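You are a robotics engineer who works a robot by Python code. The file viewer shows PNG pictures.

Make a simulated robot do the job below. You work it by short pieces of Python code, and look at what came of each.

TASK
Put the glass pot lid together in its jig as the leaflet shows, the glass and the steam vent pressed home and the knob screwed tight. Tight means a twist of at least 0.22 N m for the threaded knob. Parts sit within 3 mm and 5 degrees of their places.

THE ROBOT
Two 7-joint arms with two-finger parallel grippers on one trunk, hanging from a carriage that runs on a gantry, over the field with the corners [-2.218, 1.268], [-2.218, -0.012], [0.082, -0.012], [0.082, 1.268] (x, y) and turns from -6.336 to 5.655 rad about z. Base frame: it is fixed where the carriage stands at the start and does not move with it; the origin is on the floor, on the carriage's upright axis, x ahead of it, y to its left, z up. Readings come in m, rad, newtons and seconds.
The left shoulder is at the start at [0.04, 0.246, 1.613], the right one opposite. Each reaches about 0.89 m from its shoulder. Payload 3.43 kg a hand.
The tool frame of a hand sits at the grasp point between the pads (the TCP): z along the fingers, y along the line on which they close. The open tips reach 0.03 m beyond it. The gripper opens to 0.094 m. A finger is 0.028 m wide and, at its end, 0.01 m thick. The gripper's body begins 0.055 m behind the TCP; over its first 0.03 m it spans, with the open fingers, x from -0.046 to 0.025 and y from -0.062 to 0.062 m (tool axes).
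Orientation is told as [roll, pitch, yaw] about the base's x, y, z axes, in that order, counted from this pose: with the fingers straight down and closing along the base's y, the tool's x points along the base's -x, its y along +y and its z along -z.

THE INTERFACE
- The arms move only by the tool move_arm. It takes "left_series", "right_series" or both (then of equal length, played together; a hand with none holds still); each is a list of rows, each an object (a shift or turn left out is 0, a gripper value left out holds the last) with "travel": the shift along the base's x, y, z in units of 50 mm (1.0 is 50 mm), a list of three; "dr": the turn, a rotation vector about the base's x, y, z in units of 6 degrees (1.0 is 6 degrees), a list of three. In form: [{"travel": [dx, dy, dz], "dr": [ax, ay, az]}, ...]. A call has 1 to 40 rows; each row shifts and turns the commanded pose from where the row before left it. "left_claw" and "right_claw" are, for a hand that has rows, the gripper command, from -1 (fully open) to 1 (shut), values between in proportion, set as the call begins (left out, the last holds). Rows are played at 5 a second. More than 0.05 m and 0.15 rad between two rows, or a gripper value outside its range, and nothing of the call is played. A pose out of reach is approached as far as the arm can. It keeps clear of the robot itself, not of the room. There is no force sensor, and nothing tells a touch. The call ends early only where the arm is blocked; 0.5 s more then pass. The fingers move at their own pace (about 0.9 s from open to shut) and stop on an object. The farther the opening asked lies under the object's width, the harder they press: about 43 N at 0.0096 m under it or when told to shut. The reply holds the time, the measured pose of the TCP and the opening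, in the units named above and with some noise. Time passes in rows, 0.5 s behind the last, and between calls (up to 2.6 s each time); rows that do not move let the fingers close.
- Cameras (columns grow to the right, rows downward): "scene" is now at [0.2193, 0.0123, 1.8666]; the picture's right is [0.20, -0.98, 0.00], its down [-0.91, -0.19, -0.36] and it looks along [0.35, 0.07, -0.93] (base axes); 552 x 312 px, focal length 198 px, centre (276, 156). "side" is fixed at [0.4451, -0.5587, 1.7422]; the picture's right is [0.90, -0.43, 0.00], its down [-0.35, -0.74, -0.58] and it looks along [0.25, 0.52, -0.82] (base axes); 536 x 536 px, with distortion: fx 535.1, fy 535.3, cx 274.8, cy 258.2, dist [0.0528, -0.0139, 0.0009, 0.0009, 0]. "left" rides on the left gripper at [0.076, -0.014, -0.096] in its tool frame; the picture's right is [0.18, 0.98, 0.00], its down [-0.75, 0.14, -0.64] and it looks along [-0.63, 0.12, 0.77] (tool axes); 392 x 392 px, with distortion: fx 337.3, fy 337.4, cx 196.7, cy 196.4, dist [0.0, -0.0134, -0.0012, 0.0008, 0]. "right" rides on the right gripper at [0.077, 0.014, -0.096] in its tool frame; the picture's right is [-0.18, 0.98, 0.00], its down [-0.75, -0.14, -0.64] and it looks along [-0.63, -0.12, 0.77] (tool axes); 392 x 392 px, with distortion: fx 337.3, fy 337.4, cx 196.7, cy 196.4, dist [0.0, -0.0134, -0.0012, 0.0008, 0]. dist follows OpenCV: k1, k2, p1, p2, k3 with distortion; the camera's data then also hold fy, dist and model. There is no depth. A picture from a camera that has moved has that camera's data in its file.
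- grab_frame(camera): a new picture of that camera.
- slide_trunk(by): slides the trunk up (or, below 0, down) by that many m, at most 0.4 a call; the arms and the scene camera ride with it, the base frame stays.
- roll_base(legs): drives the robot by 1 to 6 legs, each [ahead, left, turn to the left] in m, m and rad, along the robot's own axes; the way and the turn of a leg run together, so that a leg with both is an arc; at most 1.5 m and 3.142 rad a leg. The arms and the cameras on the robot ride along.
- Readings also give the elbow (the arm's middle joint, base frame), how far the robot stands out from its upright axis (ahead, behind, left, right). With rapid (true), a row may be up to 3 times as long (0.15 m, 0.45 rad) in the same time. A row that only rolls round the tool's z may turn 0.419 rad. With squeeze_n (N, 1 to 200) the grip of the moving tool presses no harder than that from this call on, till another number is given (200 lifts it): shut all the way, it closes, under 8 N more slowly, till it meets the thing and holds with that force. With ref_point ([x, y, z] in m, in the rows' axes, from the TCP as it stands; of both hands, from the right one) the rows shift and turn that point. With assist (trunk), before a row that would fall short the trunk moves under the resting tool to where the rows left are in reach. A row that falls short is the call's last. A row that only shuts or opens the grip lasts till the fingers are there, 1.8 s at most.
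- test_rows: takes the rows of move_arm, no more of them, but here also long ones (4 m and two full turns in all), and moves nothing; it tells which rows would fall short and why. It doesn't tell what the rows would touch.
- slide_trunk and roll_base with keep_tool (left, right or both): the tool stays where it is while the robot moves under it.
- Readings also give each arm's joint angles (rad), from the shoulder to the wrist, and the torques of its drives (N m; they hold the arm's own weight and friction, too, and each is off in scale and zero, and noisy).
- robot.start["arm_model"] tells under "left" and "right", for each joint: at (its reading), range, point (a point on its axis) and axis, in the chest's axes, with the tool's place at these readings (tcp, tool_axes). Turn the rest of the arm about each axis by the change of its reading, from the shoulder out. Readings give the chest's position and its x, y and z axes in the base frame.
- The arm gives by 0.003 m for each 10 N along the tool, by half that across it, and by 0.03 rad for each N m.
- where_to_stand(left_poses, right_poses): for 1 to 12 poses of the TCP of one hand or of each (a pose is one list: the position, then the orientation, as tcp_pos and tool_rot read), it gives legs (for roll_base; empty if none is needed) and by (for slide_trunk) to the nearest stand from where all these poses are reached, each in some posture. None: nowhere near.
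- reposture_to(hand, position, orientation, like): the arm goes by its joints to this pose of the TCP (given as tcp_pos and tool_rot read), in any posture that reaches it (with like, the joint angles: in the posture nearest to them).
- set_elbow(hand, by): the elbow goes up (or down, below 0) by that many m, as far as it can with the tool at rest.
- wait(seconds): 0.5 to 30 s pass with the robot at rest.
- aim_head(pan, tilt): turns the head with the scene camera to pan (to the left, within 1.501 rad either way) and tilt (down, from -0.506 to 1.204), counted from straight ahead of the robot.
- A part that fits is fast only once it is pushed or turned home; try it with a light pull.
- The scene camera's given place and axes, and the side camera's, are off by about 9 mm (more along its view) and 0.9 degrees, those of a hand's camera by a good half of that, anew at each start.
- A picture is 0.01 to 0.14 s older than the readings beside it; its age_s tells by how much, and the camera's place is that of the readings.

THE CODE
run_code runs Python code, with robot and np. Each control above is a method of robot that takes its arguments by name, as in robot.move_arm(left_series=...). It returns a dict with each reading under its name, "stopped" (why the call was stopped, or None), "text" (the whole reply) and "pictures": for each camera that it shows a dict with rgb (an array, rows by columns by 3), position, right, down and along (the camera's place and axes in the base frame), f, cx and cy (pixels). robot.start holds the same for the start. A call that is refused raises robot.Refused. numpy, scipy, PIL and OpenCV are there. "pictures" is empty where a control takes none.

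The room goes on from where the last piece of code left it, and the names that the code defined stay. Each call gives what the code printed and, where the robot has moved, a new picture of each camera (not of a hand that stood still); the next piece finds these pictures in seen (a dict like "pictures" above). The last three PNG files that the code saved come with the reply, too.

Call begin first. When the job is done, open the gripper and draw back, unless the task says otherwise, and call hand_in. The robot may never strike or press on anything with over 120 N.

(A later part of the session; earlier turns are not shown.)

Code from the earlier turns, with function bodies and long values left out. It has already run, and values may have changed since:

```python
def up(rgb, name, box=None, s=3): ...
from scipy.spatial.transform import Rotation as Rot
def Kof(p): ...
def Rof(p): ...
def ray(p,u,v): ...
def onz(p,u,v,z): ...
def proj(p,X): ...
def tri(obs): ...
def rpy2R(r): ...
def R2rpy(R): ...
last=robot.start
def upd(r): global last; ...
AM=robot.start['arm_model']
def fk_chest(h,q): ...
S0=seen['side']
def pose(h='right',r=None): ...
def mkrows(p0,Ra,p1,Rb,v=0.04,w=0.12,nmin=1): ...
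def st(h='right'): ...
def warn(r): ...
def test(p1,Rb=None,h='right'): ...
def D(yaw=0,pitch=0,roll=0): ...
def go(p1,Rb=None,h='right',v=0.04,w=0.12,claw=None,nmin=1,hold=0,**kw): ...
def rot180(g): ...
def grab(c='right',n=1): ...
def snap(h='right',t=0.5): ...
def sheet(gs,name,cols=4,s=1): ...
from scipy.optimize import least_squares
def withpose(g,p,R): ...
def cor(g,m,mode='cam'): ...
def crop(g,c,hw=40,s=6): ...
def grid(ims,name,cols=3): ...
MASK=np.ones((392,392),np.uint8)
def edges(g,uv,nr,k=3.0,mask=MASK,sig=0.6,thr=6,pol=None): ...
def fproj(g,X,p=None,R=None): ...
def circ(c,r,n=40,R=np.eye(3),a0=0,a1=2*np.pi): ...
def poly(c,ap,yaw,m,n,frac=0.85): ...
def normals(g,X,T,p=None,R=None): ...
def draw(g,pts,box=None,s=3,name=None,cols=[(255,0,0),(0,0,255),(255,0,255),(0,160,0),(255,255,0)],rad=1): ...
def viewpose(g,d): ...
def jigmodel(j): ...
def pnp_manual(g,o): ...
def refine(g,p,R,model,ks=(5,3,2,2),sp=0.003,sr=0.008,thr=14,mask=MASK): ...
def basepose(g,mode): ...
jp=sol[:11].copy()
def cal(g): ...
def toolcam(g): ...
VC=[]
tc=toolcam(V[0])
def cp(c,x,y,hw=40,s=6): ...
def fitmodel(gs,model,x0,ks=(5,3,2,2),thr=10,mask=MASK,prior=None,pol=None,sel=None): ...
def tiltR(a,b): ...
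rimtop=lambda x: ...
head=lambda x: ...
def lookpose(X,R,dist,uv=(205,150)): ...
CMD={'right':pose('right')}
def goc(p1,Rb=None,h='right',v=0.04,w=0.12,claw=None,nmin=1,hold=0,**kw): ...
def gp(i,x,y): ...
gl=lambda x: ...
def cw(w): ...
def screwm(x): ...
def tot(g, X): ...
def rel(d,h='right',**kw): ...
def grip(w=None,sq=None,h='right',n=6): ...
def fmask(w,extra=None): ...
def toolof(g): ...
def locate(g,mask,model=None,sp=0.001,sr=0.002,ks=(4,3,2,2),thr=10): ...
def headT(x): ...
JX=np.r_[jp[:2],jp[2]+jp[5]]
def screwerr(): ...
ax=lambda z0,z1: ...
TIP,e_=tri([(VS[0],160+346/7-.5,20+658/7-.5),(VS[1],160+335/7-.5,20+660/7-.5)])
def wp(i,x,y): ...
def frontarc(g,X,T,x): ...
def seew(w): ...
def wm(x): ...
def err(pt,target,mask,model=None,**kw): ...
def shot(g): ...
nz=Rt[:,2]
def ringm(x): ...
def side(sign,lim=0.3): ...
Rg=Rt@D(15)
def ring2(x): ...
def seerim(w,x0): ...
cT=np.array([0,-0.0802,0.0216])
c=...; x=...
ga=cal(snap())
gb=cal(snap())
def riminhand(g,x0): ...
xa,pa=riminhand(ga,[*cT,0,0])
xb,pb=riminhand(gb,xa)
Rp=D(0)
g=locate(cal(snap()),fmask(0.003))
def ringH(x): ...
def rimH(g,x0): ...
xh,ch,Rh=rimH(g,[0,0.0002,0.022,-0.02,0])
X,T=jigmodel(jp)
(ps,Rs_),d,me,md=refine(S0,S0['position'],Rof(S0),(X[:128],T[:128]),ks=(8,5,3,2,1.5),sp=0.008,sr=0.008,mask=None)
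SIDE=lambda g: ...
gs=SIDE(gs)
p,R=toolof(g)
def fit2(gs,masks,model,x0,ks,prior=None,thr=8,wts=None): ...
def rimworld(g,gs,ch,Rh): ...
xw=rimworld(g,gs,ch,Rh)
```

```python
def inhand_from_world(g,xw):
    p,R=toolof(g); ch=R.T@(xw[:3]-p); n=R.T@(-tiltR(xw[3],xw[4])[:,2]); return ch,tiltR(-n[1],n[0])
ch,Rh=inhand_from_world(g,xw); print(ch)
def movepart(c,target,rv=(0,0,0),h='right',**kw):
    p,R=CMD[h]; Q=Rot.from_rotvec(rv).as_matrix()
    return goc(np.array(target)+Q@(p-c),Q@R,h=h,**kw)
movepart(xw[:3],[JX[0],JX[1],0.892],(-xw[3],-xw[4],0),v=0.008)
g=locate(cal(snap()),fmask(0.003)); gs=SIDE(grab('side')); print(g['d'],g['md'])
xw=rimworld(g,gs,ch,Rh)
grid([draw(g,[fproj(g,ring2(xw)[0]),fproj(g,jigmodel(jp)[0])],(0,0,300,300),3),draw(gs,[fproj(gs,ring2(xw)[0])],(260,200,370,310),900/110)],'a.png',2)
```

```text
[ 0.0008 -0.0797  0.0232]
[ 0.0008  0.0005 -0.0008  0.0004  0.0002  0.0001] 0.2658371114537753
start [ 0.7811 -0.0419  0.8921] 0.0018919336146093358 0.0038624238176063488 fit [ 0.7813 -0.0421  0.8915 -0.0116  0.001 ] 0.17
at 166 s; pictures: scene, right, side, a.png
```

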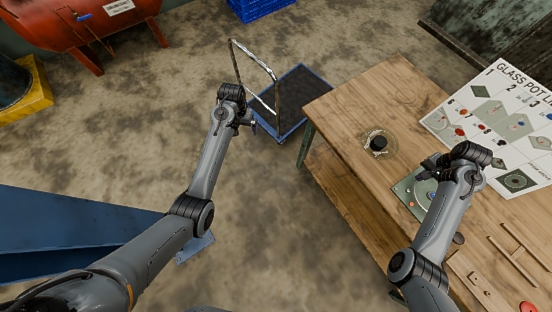

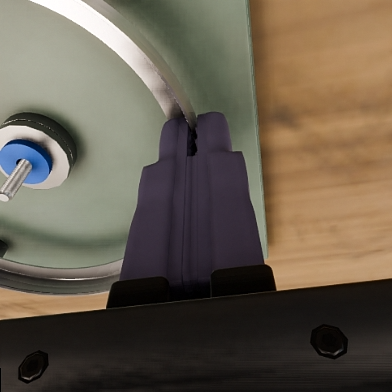

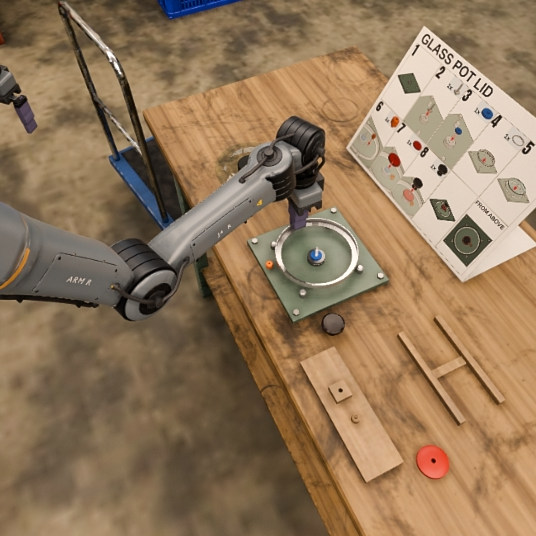

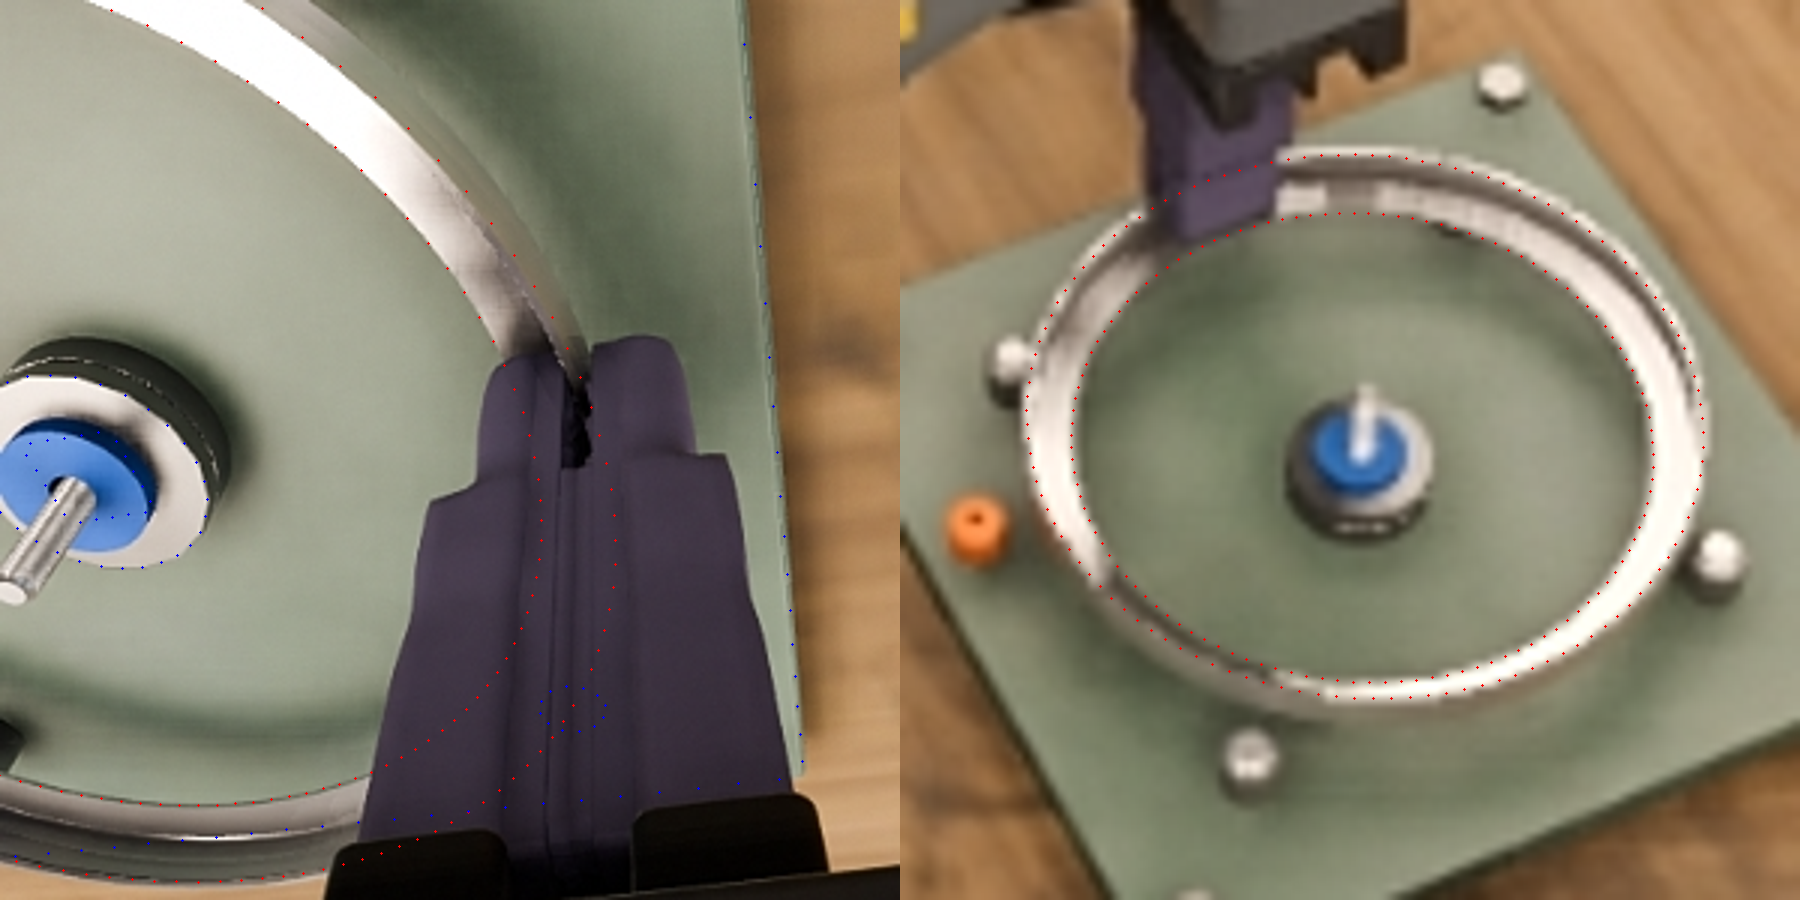

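```python
rel([0.0003,0,-0.011],v=0.002)
g=locate(cal(snap()),fmask(0.003)); gs=SIDE(grab('side')); xw=rimworld(g,gs,ch,Rh); print(last['right_joint torques'])
if abs(xw[3])<0.03 and abs(xw[4])<0.03 and xw[2]<0.8825:
    rel([0,0,0.8725-xw[2]],v=0.002)
    g=locate(cal(snap()),fmask(0.003)); gs=SIDE(grab('side')); xw=rimworld(g,gs,ch,Rh); print(last['right_joint torques'])
grid([draw(g,[fproj(g,ring2(xw)[0])],(0,0,300,300),3),draw(gs,[],(260,205,370,315),900/110)],'a.png',2)
```

```text
start [ 0.7819 -0.0414  0.8813] 0.0010082559271521636 0.0028412783429032393 fit [ 0.782  -0.0416  0.8808 -0.0093 -0.0021] 0.16
[16.98, 7.58, 0.48, 9.52, 0.0, -0.04, 0.02]
start [ 0.7825 -0.0419  0.874 ] 7.886605007191248e-05 0.007241206107303882 fit [ 0.7826 -0.0421  0.8738 -0.0099 -0.0005] 0.14
[15.86, 6.64, 0.56, 8.32, -0.02, 0.42, 0.01]
at 169 s; pictures: scene, right, side, a.png
```

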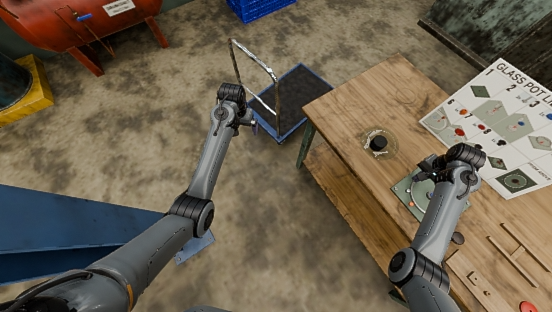

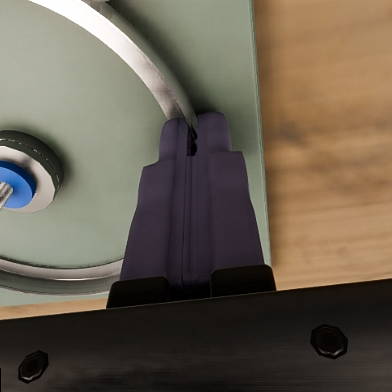

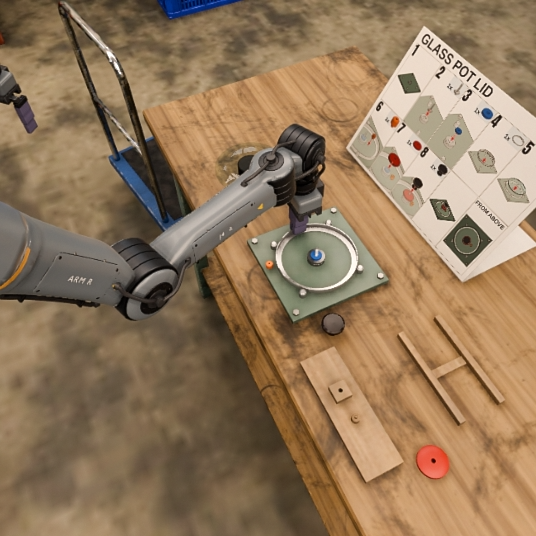

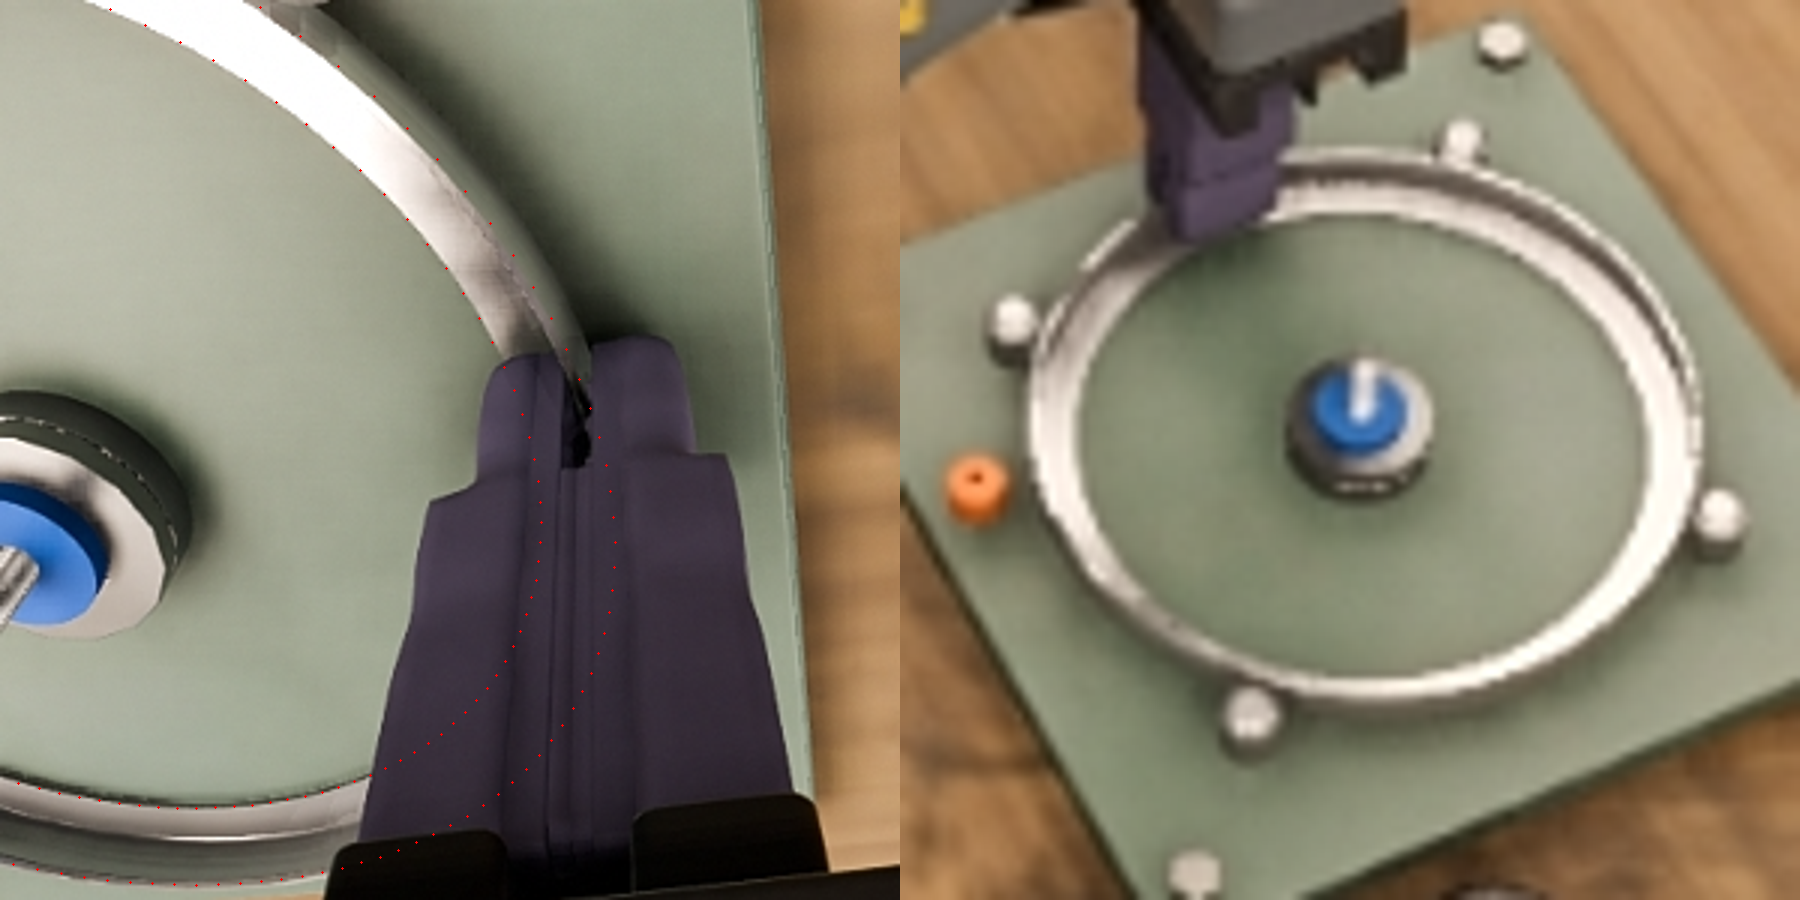

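```python
rel([-0.0005,0,0.0005],v=0.001)
grip(0.014)
rel([0,0,0.06],v=0.012)
VR=[]
for X_,R,d,uv in [(JX,D(-10,-5),.27,(205,140)),(JX+[0,-0.04,0],D(-90,-5),.27,(205,140)),([0.745,-0.17,0.87],D(-40,-20),.19,(205,110))]:
    goc(lookpose(X_,R,d,uv),R,claw=-1); VR.append(locate(cal(snap()),MASK)); print(VR[-1]['d'],VR[-1]['md'])
x,md,M=fitmodel(VR[:2],rimtop,[*JX[:2],0.873,0,0,0.0804],ks=(3,2,1.5)); print('rim',x,md); RIM=x
KV=[VC[2],VC[6],VC[15],VR[1],VR[2],VC[5]]
k0,e_=tri([(VC[2],*cp((60,100),245,272)),(VC[6],*cp((135,245),240,285))]); print(k0,e_)
kx,md,M=fitmodel(KV,gl,[*k0,0.018],ks=(4,3,2,1.5),pol=[-.577,-.577,-.577]); print('knob top',kx,md)
grid([draw(g,[fproj(g,rimtop(x)[0]),fproj(g,gl(kx)[0]),fproj(g,circ(TIP,0.0025,12)[0])],(50,20,350,280),2.6) for g in VR],'a.png',2)
```

```text
width 0.0141
[-0.0002  0.001   0.0002  0.0006  0.0007  0.0004] 0.15336213803846008
[-0.0006  0.0004 -0.0005 -0.0009 -0.0036  0.0009] 0.18818046073683414
[-0.      0.0008 -0.0003  0.0004  0.0002  0.0004] 0.05955324052412295
rim [ 0.783  -0.0417  0.8732  0.0134  0.0111  0.0806] 0.18059820522012873
[ 0.7366 -0.1889  0.8769] [array([-0.,  0.]), array([-0., -0.])]
knob top [ 0.737  -0.1886  0.8756  0.0212] 0.19595803780895513
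at 181 s; pictures: scene, right, side, a.png
```

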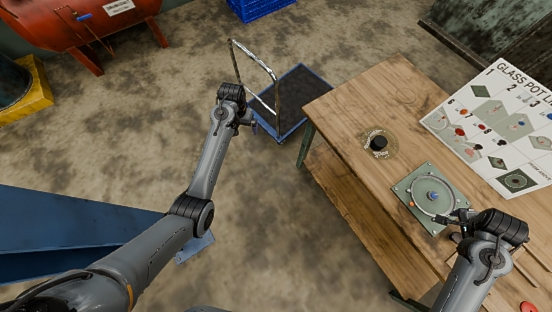

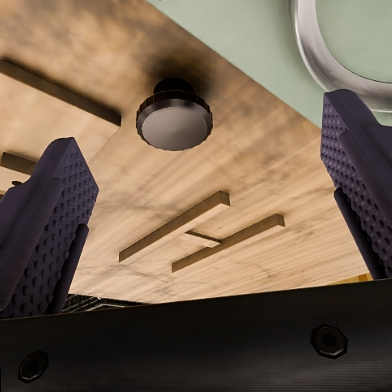

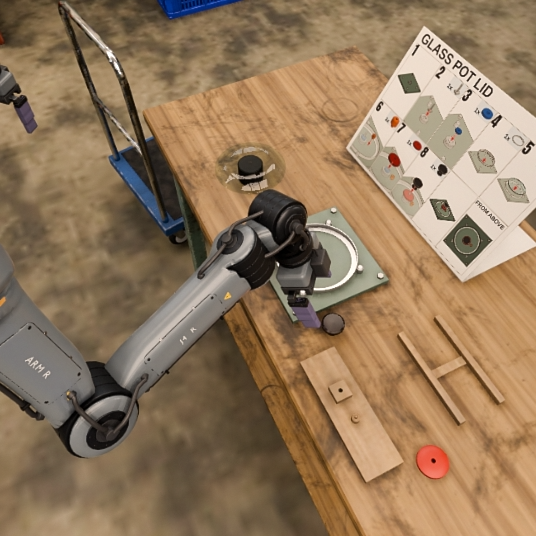

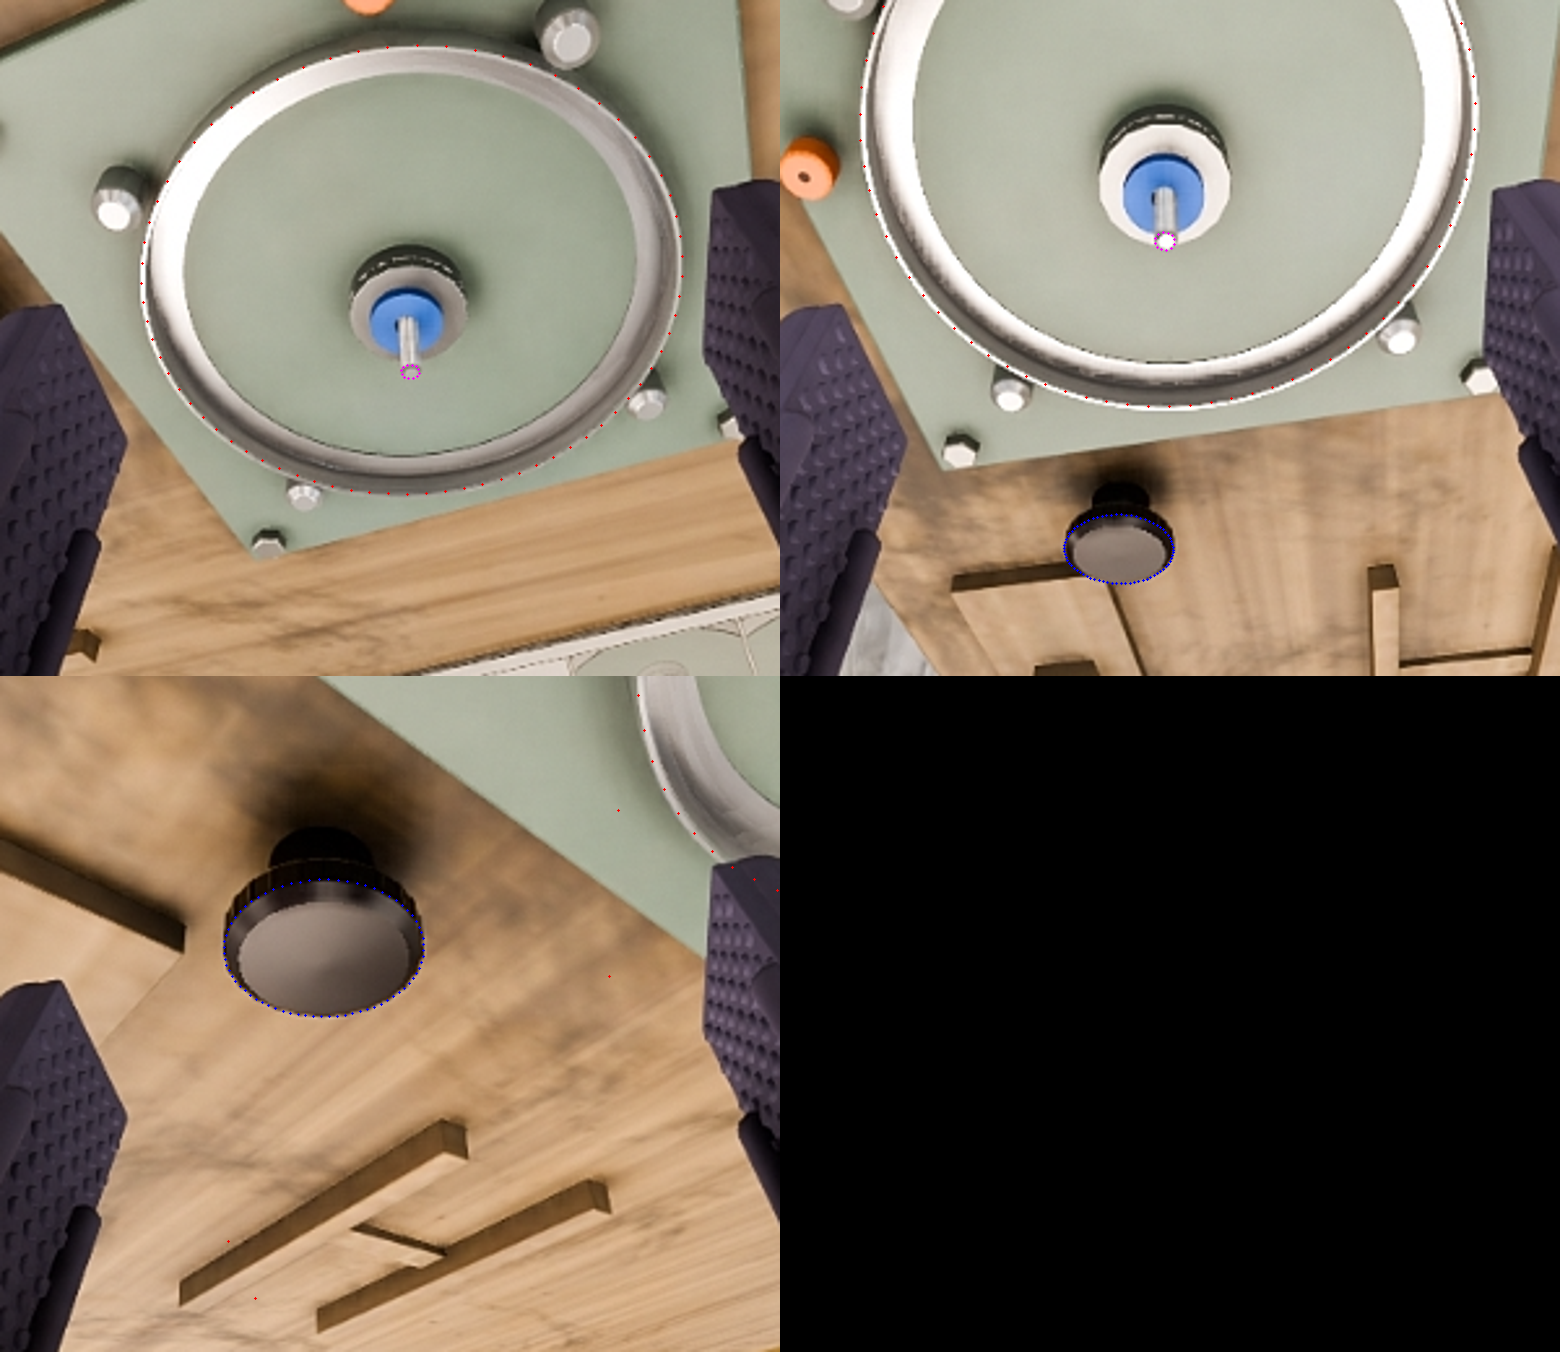

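```python
x,md,M=fitmodel(VR[:2],lambda x:circ(x[:3],x[3],90),[*JX[:2],0.863,0.0698],ks=(3,2,1.5)); print('ledge',x,md)
PHI=20; WG=0.07; ZC=0.026
RL=D(-90,-PHI); RR=D(90,-PHI)
def handposes(c,gap=0.0,ang=0.0):
    # c: centre of the glass's lower edge; gap: clearance of each hand along the squeeze axis
    Q=Rot.from_euler('z',ang).as_matrix(); d=np.sqrt(0.079**2-(WG/2)**2)+gap; ct=np.array([-0.014,0,ZC]); c=np.array(c,float)
    return (c+Q@([0,d,0]-RL@ct),Q@RL),(c+Q@([0,-d,0]-RR@ct),Q@RR)
def pl(P_): return [*map(float,P_[0]),*map(float,R2rpy(P_[1]))]
print(RL,RR)
GE=np.array([0.7624,0.2269,0.879])
for nm,cs in [('pick',[GE,GE+[0,0,.04]]),('place',[[*JX[:2],0.878],[*JX[:2],0.92]])]:
    hp=[handposes(c) for c in cs]; print(nm,pl(hp[0][0]),pl(hp[0][1]))
    print(robot.where_to_stand(left_poses=[pl(h[0]) for h in hp],right_poses=[pl(h[1]) for h in hp])['text'])
goc([0.72,-0.12,0.98],D(-10,-10))
r=upd(robot.slide_trunk(by=0.12)); warn(r)
r=upd(robot.roll_base(legs=[[0,0,-last['robot x, y, heading'][2]]])); print(r['text'])
```

```text
ledge [ 0.7831 -0.0418  0.8632  0.0699] 0.087592187425958
[[-0.      1.      0.    ]
 [ 0.9397  0.     -0.342 ]
 [-0.342   0.     -0.9397]] [[-0.     -1.      0.    ]
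 [-0.9397  0.      0.342 ]
 [-0.342  -0.     -0.9397]]
pick [0.7624, 0.3197719452559732, 0.8986437261338742, 0.0, -0.34906585039886573, -1.5707963267948963] [0.7624, 0.1340280547440268, 0.8986437261338742, 0.0, -0.34906585039886573, 1.5707963267948963]
legs: None
by: None
place [0.7817314087130829, 0.0507282243559714, 0.8976437261338742, 0.0, -0.34906585039886573, -1.5707963267948963] [0.7817314087130829, -0.135015666155975, 0.8976437261338742, 0.0, -0.34906585039886573, 1.5707963267948963]
legs: None
by: None
time: 186.7
left_tcp_pos: [0.6566, 0.2318, 1.0493]
left_tool_rot: [0.0, -0.001, -0.002]
left_grip_width: 0.0941
left_joint angles: [0.452, -0.01, -0.026, 1.307, 0.012, -1.759, 0.017]
left_joint torques: [15.38, -0.54, 0.63, 11.07, -0.13, -0.08, -0.22]
left_elbow: [0.2973, 0.2408, 1.2018]
right_tcp_pos: [0.4446, -0.5405, 1.1002]
right_tool_rot: [0.002, -0.173, -0.954]
right_grip_width: 0.0938
right_joint angles: [0.099, 0.056, 0.766, 1.908, -0.213, -1.854, 0.384]
right_joint torques: [9.04, 9.18, -0.19, 8.29, -0.03, 0.09, 0.02]
right_elbow: [0.175, -0.2871, 1.1581]
trunk travel left (down, up): [-0.647, 0.134]
robot x, y, heading: [0.0812, -0.0033, 0.001]
stands out: [0.623, 0.094, 0.304, 0.586]
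chest position: [0.0795, -0.0002, 1.492]
chest axes: [[1.0, -0.0022, 0.0], [0.0022, 1.0, 0.0001], [0.0, -0.0001, 1.0]]
head pan, tilt: [0.206, 1.201]
at 187 s; pictures: scene, right, left, side
```

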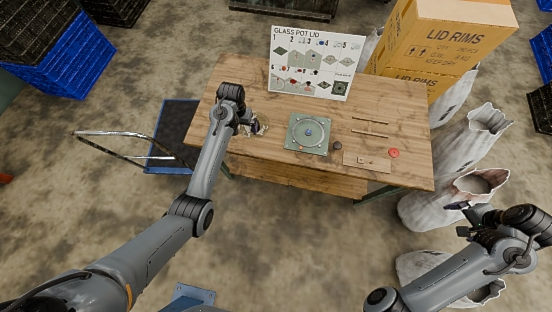

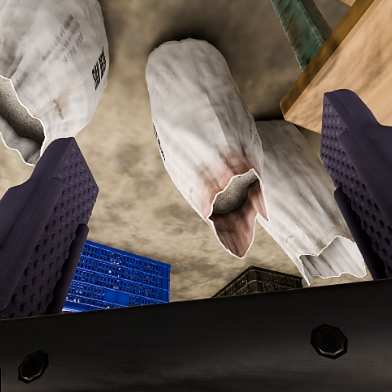

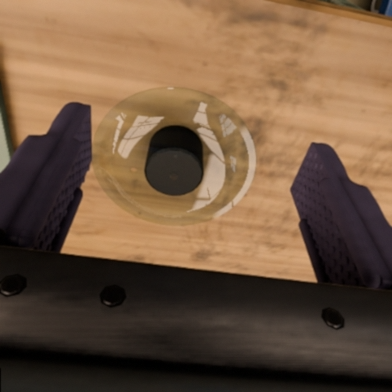

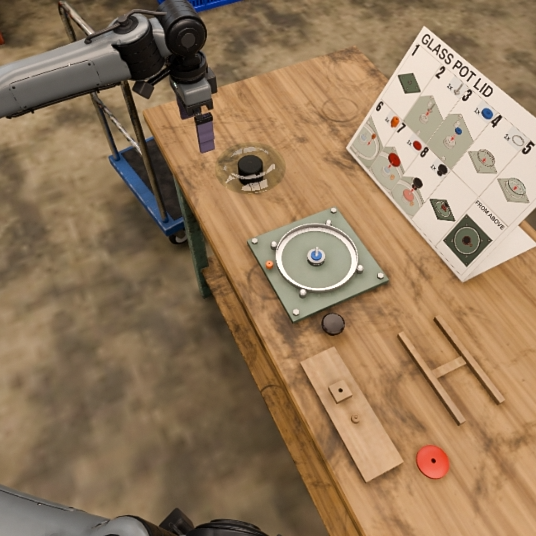

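```python
def ik(h,p,R,chest,q0=None,tries=6,seed=0):
    cx,cy,cz,hd=chest; Q=Rot.from_euler('z',hd).as_matrix(); pc=Q.T@(np.array(p)-[cx,cy,cz]); Rc=Q.T@R
    lo,hi=np.array(AM[h]['range']).T; rng=np.random.default_rng(seed); best=None
    for t in range(tries):
        q=np.array(q0 if (q0 is not None and t==0) else np.clip(np.array([1.0,0,0,0.6,0,-1.5,0])+rng.normal(0,[.3,.2,.6,.2,.3,.2,1.5]),lo+.02,hi-.02))
        qq=q.copy()
        def f(q):
            a,B,_=fk_chest(h,q); return np.r_[(a-pc),0.2*Rot.from_matrix(B@Rc.T).as_rotvec(),1e-4*(q-qq)]
        s=least_squares(f,q,bounds=(lo,hi),max_nfev=60); e=np.linalg.norm(s.fun[:6])
        if best is None or e<best[0]-1e-4: best=(e,s.x)
        if e<3e-4: break
    return best
for h in ('left','right'):
    lo,hi=np.array(AM[h]['range']).T
    d=[np.linalg.norm(fk_chest(h,[0,0,0,q4,0,0,0])[2][5]-AM[h]['point'][1]) for q4 in (0.035,0.1,0.2,0.3,0.4,0.5,0.6,0.8)]
    print(np.array(d))
for nm,c,ch_ in [('pick',GE,(0.08,0.227,1.2,0)),('place',[*JX[:2],0.878],(0.08,-0.01,1.2,-0.04)),('place',[*JX[:2],0.878],(0.08,-0.01,1.12,-0.04))]:
    hp=handposes(c)
    for h,P_ in zip(('left','right'),hp): print(nm,h,ik(h,*P_,ch_))
```

```text
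[0.701  0.7022 0.7027 0.7015 0.6985 0.6937 0.6872 0.6691]
[0.7009 0.7022 0.7027 0.7015 0.6985 0.6937 0.6872 0.6692]
pick left (np.float64(1.2897085148250905e-07), array([ 0.9885, -0.2367,  0.3924,  0.7785, -0.6056, -1.7558, -1.0028]))
pick right (np.float64(1.3149259798491937e-07), array([ 0.9885, -0.2365,  0.3928,  0.7789, -0.6061, -1.7563, -1.0027]))
place left (np.float64(7.592348588148245e-08), array([ 1.0558, -0.1975,  0.3462,  0.6374, -0.5648, -1.6596, -0.9774]))
place right (np.float64(2.170754393311286e-06), array([ 1.1369, -0.1529,  0.3372,  0.4789, -0.536 , -1.6105, -1.0811]))
place left (np.float64(2.291977560580983e-06), array([ 1.1162, -0.2608,  0.4096,  0.7749, -0.4953, -1.8507, -1.0183]))
place right (np.float64(1.2740613833226333e-07), array([ 1.1861, -0.2128,  0.4272,  0.6321, -0.5367, -1.8165, -1.0604]))
at 187 s; pictures: none, as the robot has not moved
```

```python
def sync():
    for h in ('left','right'): CMD[h]=pose(h)
sync()
def go2(PL,PR,v=0.04,w=0.12,nmin=1,hold=0,dry=False,**kw):
    n=max(nmin,*[len(mkrows(*CMD[h],*P_,v,w)) for h,P_ in (('left',PL),('right',PR))])
    Z=[dict(travel=[0,0,0],dr=[0,0,0])]*hold
    a=mkrows(*CMD['left'],*PL,9,9,n)+Z; b=mkrows(*CMD['right'],*PR,9,9,n)+Z
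    if dry: print(robot.test_rows(left_series=a[:40],right_series=b[:40])['text']); return
    for i in range(0,len(a),40):
        r=upd(robot.move_arm(left_series=a[i:i+40],right_series=b[i:i+40],**kw)); warn(r)
        if r['stopped'] or 'out of reach' in r['text']: sync(); return False
    CMD['left']=(np.array(PL[0],float),PL[1]); CMD['right']=(np.array(PR[0],float),PR[1]); return True
A=([0.80,0.20,1.03],D(-20,-25)); B=([0.80,-0.27,1.03],D(20,-25))
go2(A,B,dry=True)
```

```text
every row is in reach
at 187 s; pictures: scene, side
```

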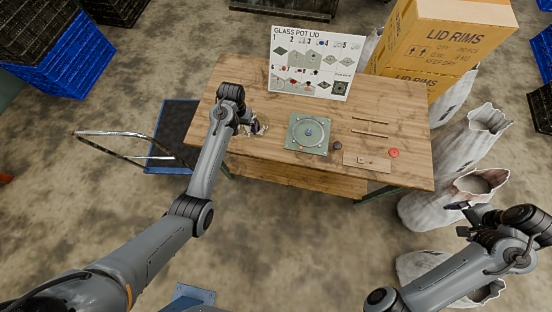

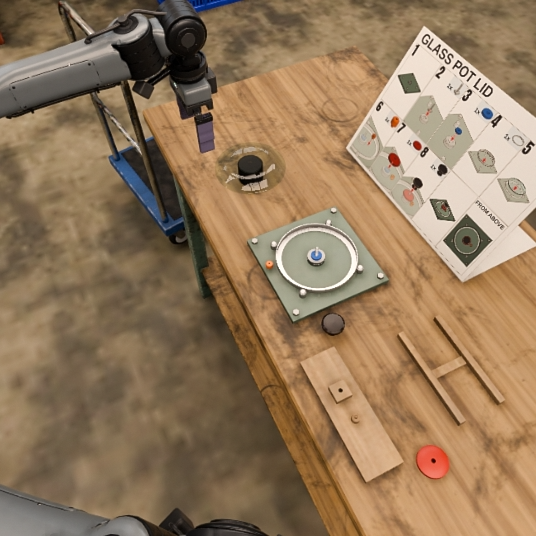

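```python
go2(A,B)
r=upd(robot.slide_trunk(by=-0.25,keep_tool='both')); warn(r); sync(); st('left'); st('right')
for z in (0.95,0.92,0.878):
    print(z,end=' '); go2(*handposes([*JX[:2],z]),dry=True)
```

```text
left t 193.9 p [0.7993 0.1978 1.0317] rpy [  0.2 -25.2 -20.1] w 0.0941 q [0.871, -0.113, 0.155, 1.229, -0.257, -1.682, -0.154] elb [0.3935, 0.2141, 1.0514] chest [0.0785, 0.0012, 1.2454]
right t 193.9 p [ 0.8004 -0.2691  1.0293] rpy [ -0.1 -24.9  20. ] w 0.0938 q [0.922, -0.047, 0.344, 1.159, -0.595, -1.693, -0.007] elb [0.4068, -0.2425, 1.0637] chest [0.0785, 0.0012, 1.2454]
0.95 every row is in reach
0.92 every row is in reach
0.878 every row is in reach
at 194 s; pictures: scene, right, left, side
```

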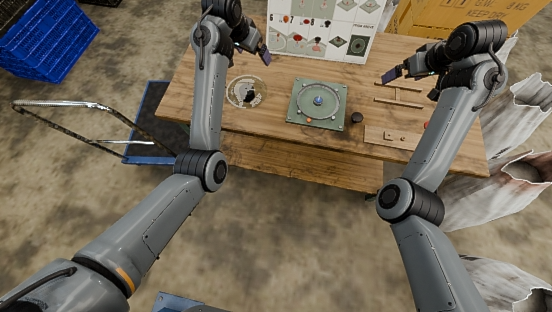

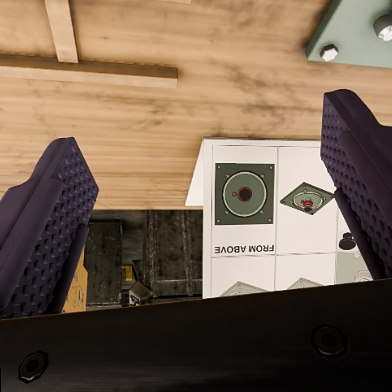

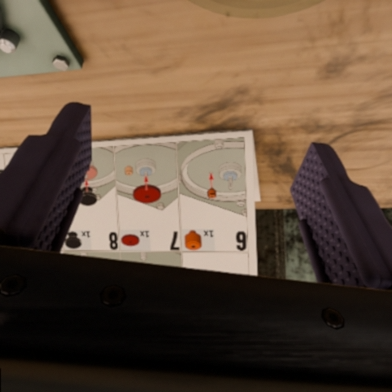

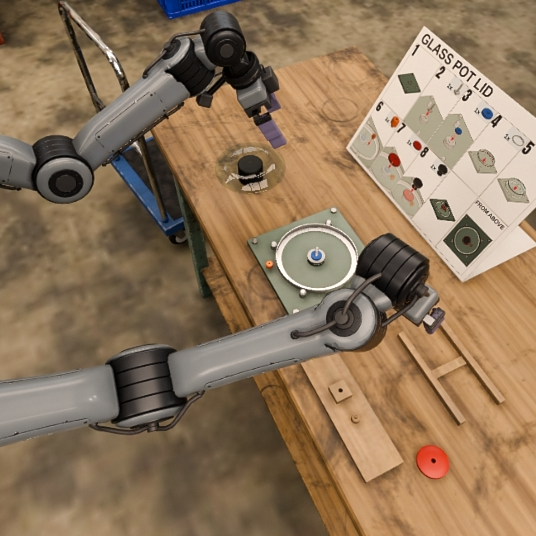

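```python
gl0=snap('left'); MpL0=gl0['tR'].T@(gl0['position']-gl0['tp']); MRL0=gl0['tR'].T@Rof(gl0)
def lookL(X,R,dist,uv=(190,150)):
    n=np.array([(uv[0]-196.7)/337.3,(uv[1]-196.4)/337.3,1]);n/=np.linalg.norm(n)
    return np.array(X)-R@(MpL0+dist*MRL0@n)
planL=[(D(-50,-20),.27,(190,130)),(D(-90,-20),.27,(190,130)),(D(-90,-35),.27,(190,90)),(D(-120,-10),.27,(190,150)),(D(-90,0),.26,(190,150)),(D(-90,-10,-25),.27,(190,150)),(D(-60,-10,-20),.25,(190,150)),(D(-20,-15),.26,(190,130)),(D(-30,-20,20),.27,(190,130))]
for R,d,uv in planL:
    p=lookL(JX,R,d,uv); print(p,(p+R@MpL0)[2].round(3),end=' '); test(p,R,'left')
```

```text
[0.7148 0.028  0.9884] 1.051 every row is in reach
[0.7755 0.0546 0.9884] 1.051 every row is in reach
[0.7804 0.0667 0.9853] 1.019 every row is in reach
[0.8177 0.0374 0.9933] 1.074 left hand would fall short: row 12, 13, 14, 15 (row 12: the arm is stretched; short by 0.008 m and 0.087 rad; no clear posture reaches the last pose from here; it does with the tool turned by [-0.262, -0.454, 0.087] rad about the base axes; with assist the robot looks for a place from which the rows are in reach)
[0.7739 0.0174 0.9981] 1.094 every row is in reach
[0.8302 0.0432 0.9846] 1.062 left hand would fall short: row 7, 8, 9, 10, 11, 12 (row 7: the arm is stretched; short by 0.015 m and 0.122 rad; no clear posture reaches the last pose from here; with assist the robot looks for a place from which the rows are in reach)
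[0.774  0.0375 0.974 ] 1.053 left hand would fall short: row 8 (row 8: the arm is stretched; short by 0.021 m and 0.105 rad; no clear posture reaches the last pose from here; it does with the tool turned by [0.262, -0.454, 0.087] rad about the base axes; with assist the robot looks for a place from which the rows are in reach)
[ 0.7052 -0.0201  0.9891] 1.061 every row is in reach
[ 0.6741 -0.0424  0.9784] 1.032 every row is in reach
at 194 s; pictures: scene, side
```

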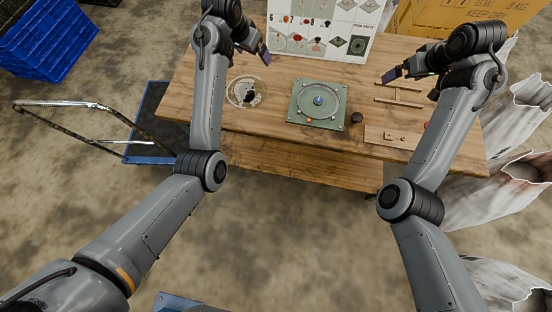

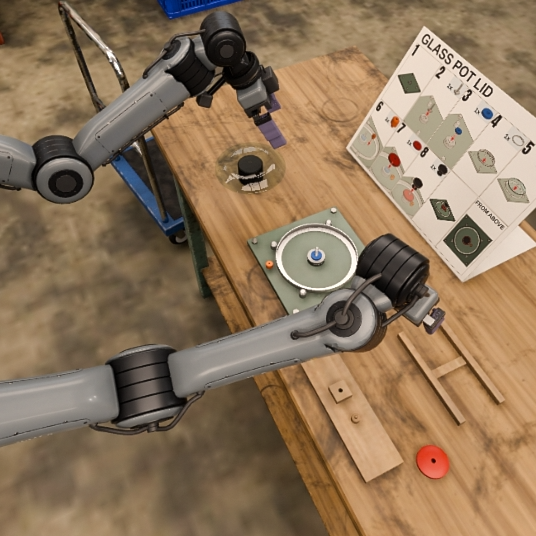

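```python
planL=[(D(-20,-15),.26,(190,130)),(D(-30,-20,20),.27,(190,130)),(D(-50,-20),.27,(190,130)),(D(-90,-10,20),.26,(190,150)),(D(-120,-10,22),.27,(190,150)),(D(-90,0,5),.26,(190,150)),(D(-85,-35),.27,(190,90)),(D(-90,-20),.27,(190,130)),(D(-90,-20),.22,(190,200))]
VL=[]
for R,d,uv in planL:
    p=lookL(JX,R,d,uv); p[2]=max(p[2],0.965)
    t=robot.test_rows(left_series=mkrows(*CMD['left'],p,R))['text']
    if 'every row' not in t: print('skip',p,t[:80]); continue
    if not goc(p,R,h='left'): break
    VL.append(snap('left'))
sheet(VL,'a.png',3,1.2); st('left')
```

```text
!! left hand out of reach, approached as far as the arm can: row 4 (row 4: the arm would meet the robot's body; short by 0.014 m and 0.105 rad)
left t 199.9 p [0.7001 0.0034 0.9841] rpy [  7.7 -18.9 -42.2] w 0.0941 q [0.646, -0.262, -0.246, 1.422, -0.297, -1.761, -0.084] elb [0.3393, 0.1533, 1.0029] chest [0.0784, 0.0012, 1.2454]
at 200 s; pictures: scene, left, side, a.png
```

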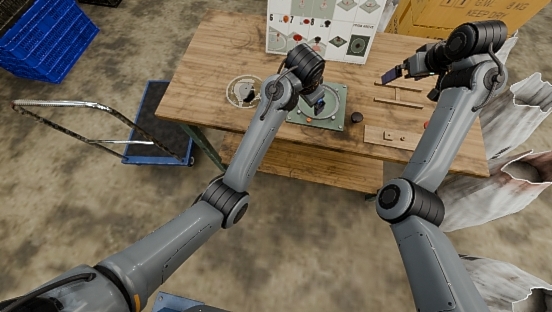

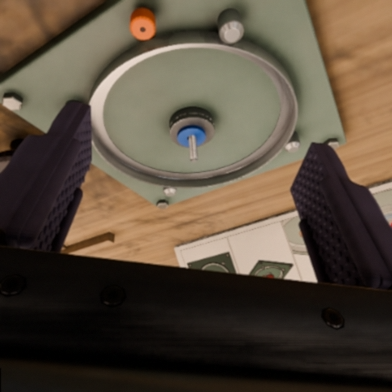

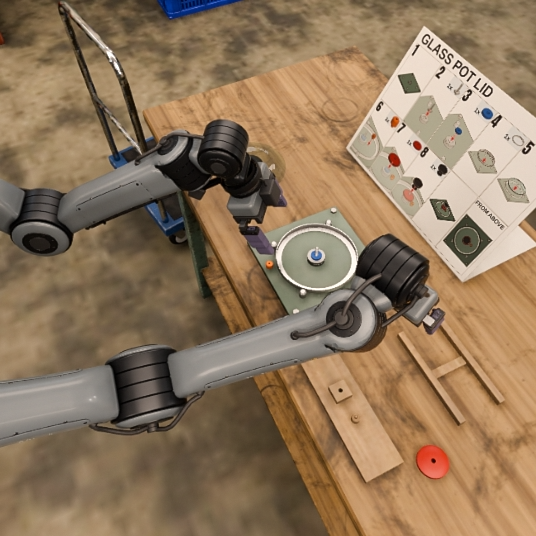

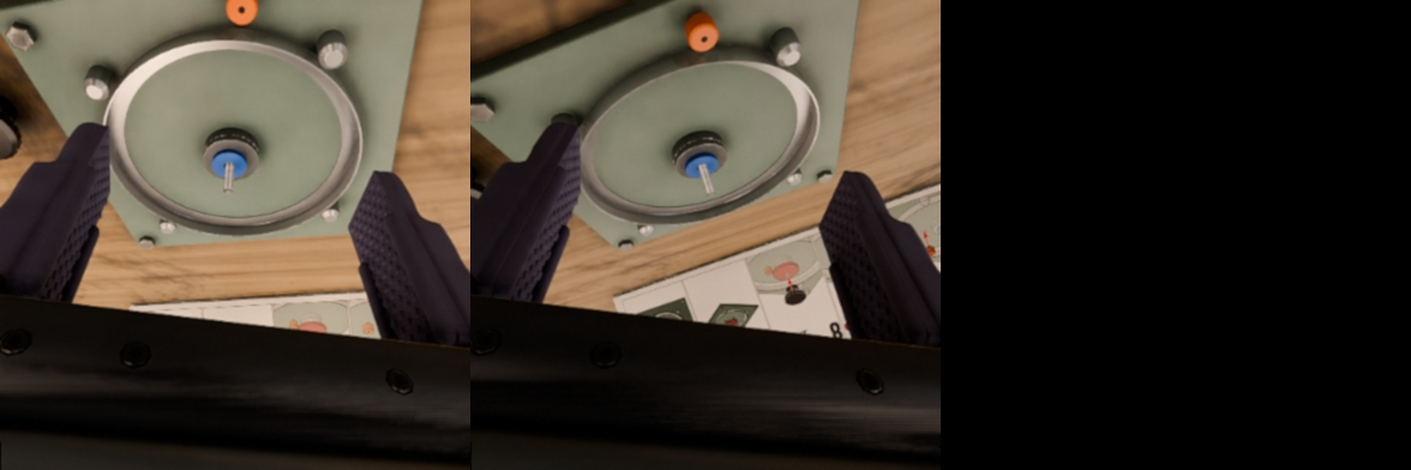

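```python
VL.append(snap('left'))
goc([0.77,0.07,0.99],CMD['left'][1],h='left')
goc([0.775,0.07,0.99],D(-85,-20,5),h='left')
for R,d,uv in planL[3:]:
    p=lookL(JX,R,d,uv); p[2]=max(p[2],0.965)
    t=robot.test_rows(left_series=mkrows(*CMD['left'],p,R))['text']
    if 'every row' not in t: print('skip',p,t[:80]); continue
    if not goc(p,R,h='left'): break
    VL.append(snap('left'))
sheet(VL,'a.png',3,1.2); st('left')
```

```text
left t 213.7 p [0.7728 0.041  0.9644] rpy [  0.  -20.2 -89.7] w 0.0941 q [1.093, -0.255, 0.323, 0.614, -0.571, -1.669, -0.932] elb [0.4239, 0.1703, 1.1202] chest [0.0785, 0.0013, 1.2454]
at 214 s; pictures: scene, left, side, a.png
```

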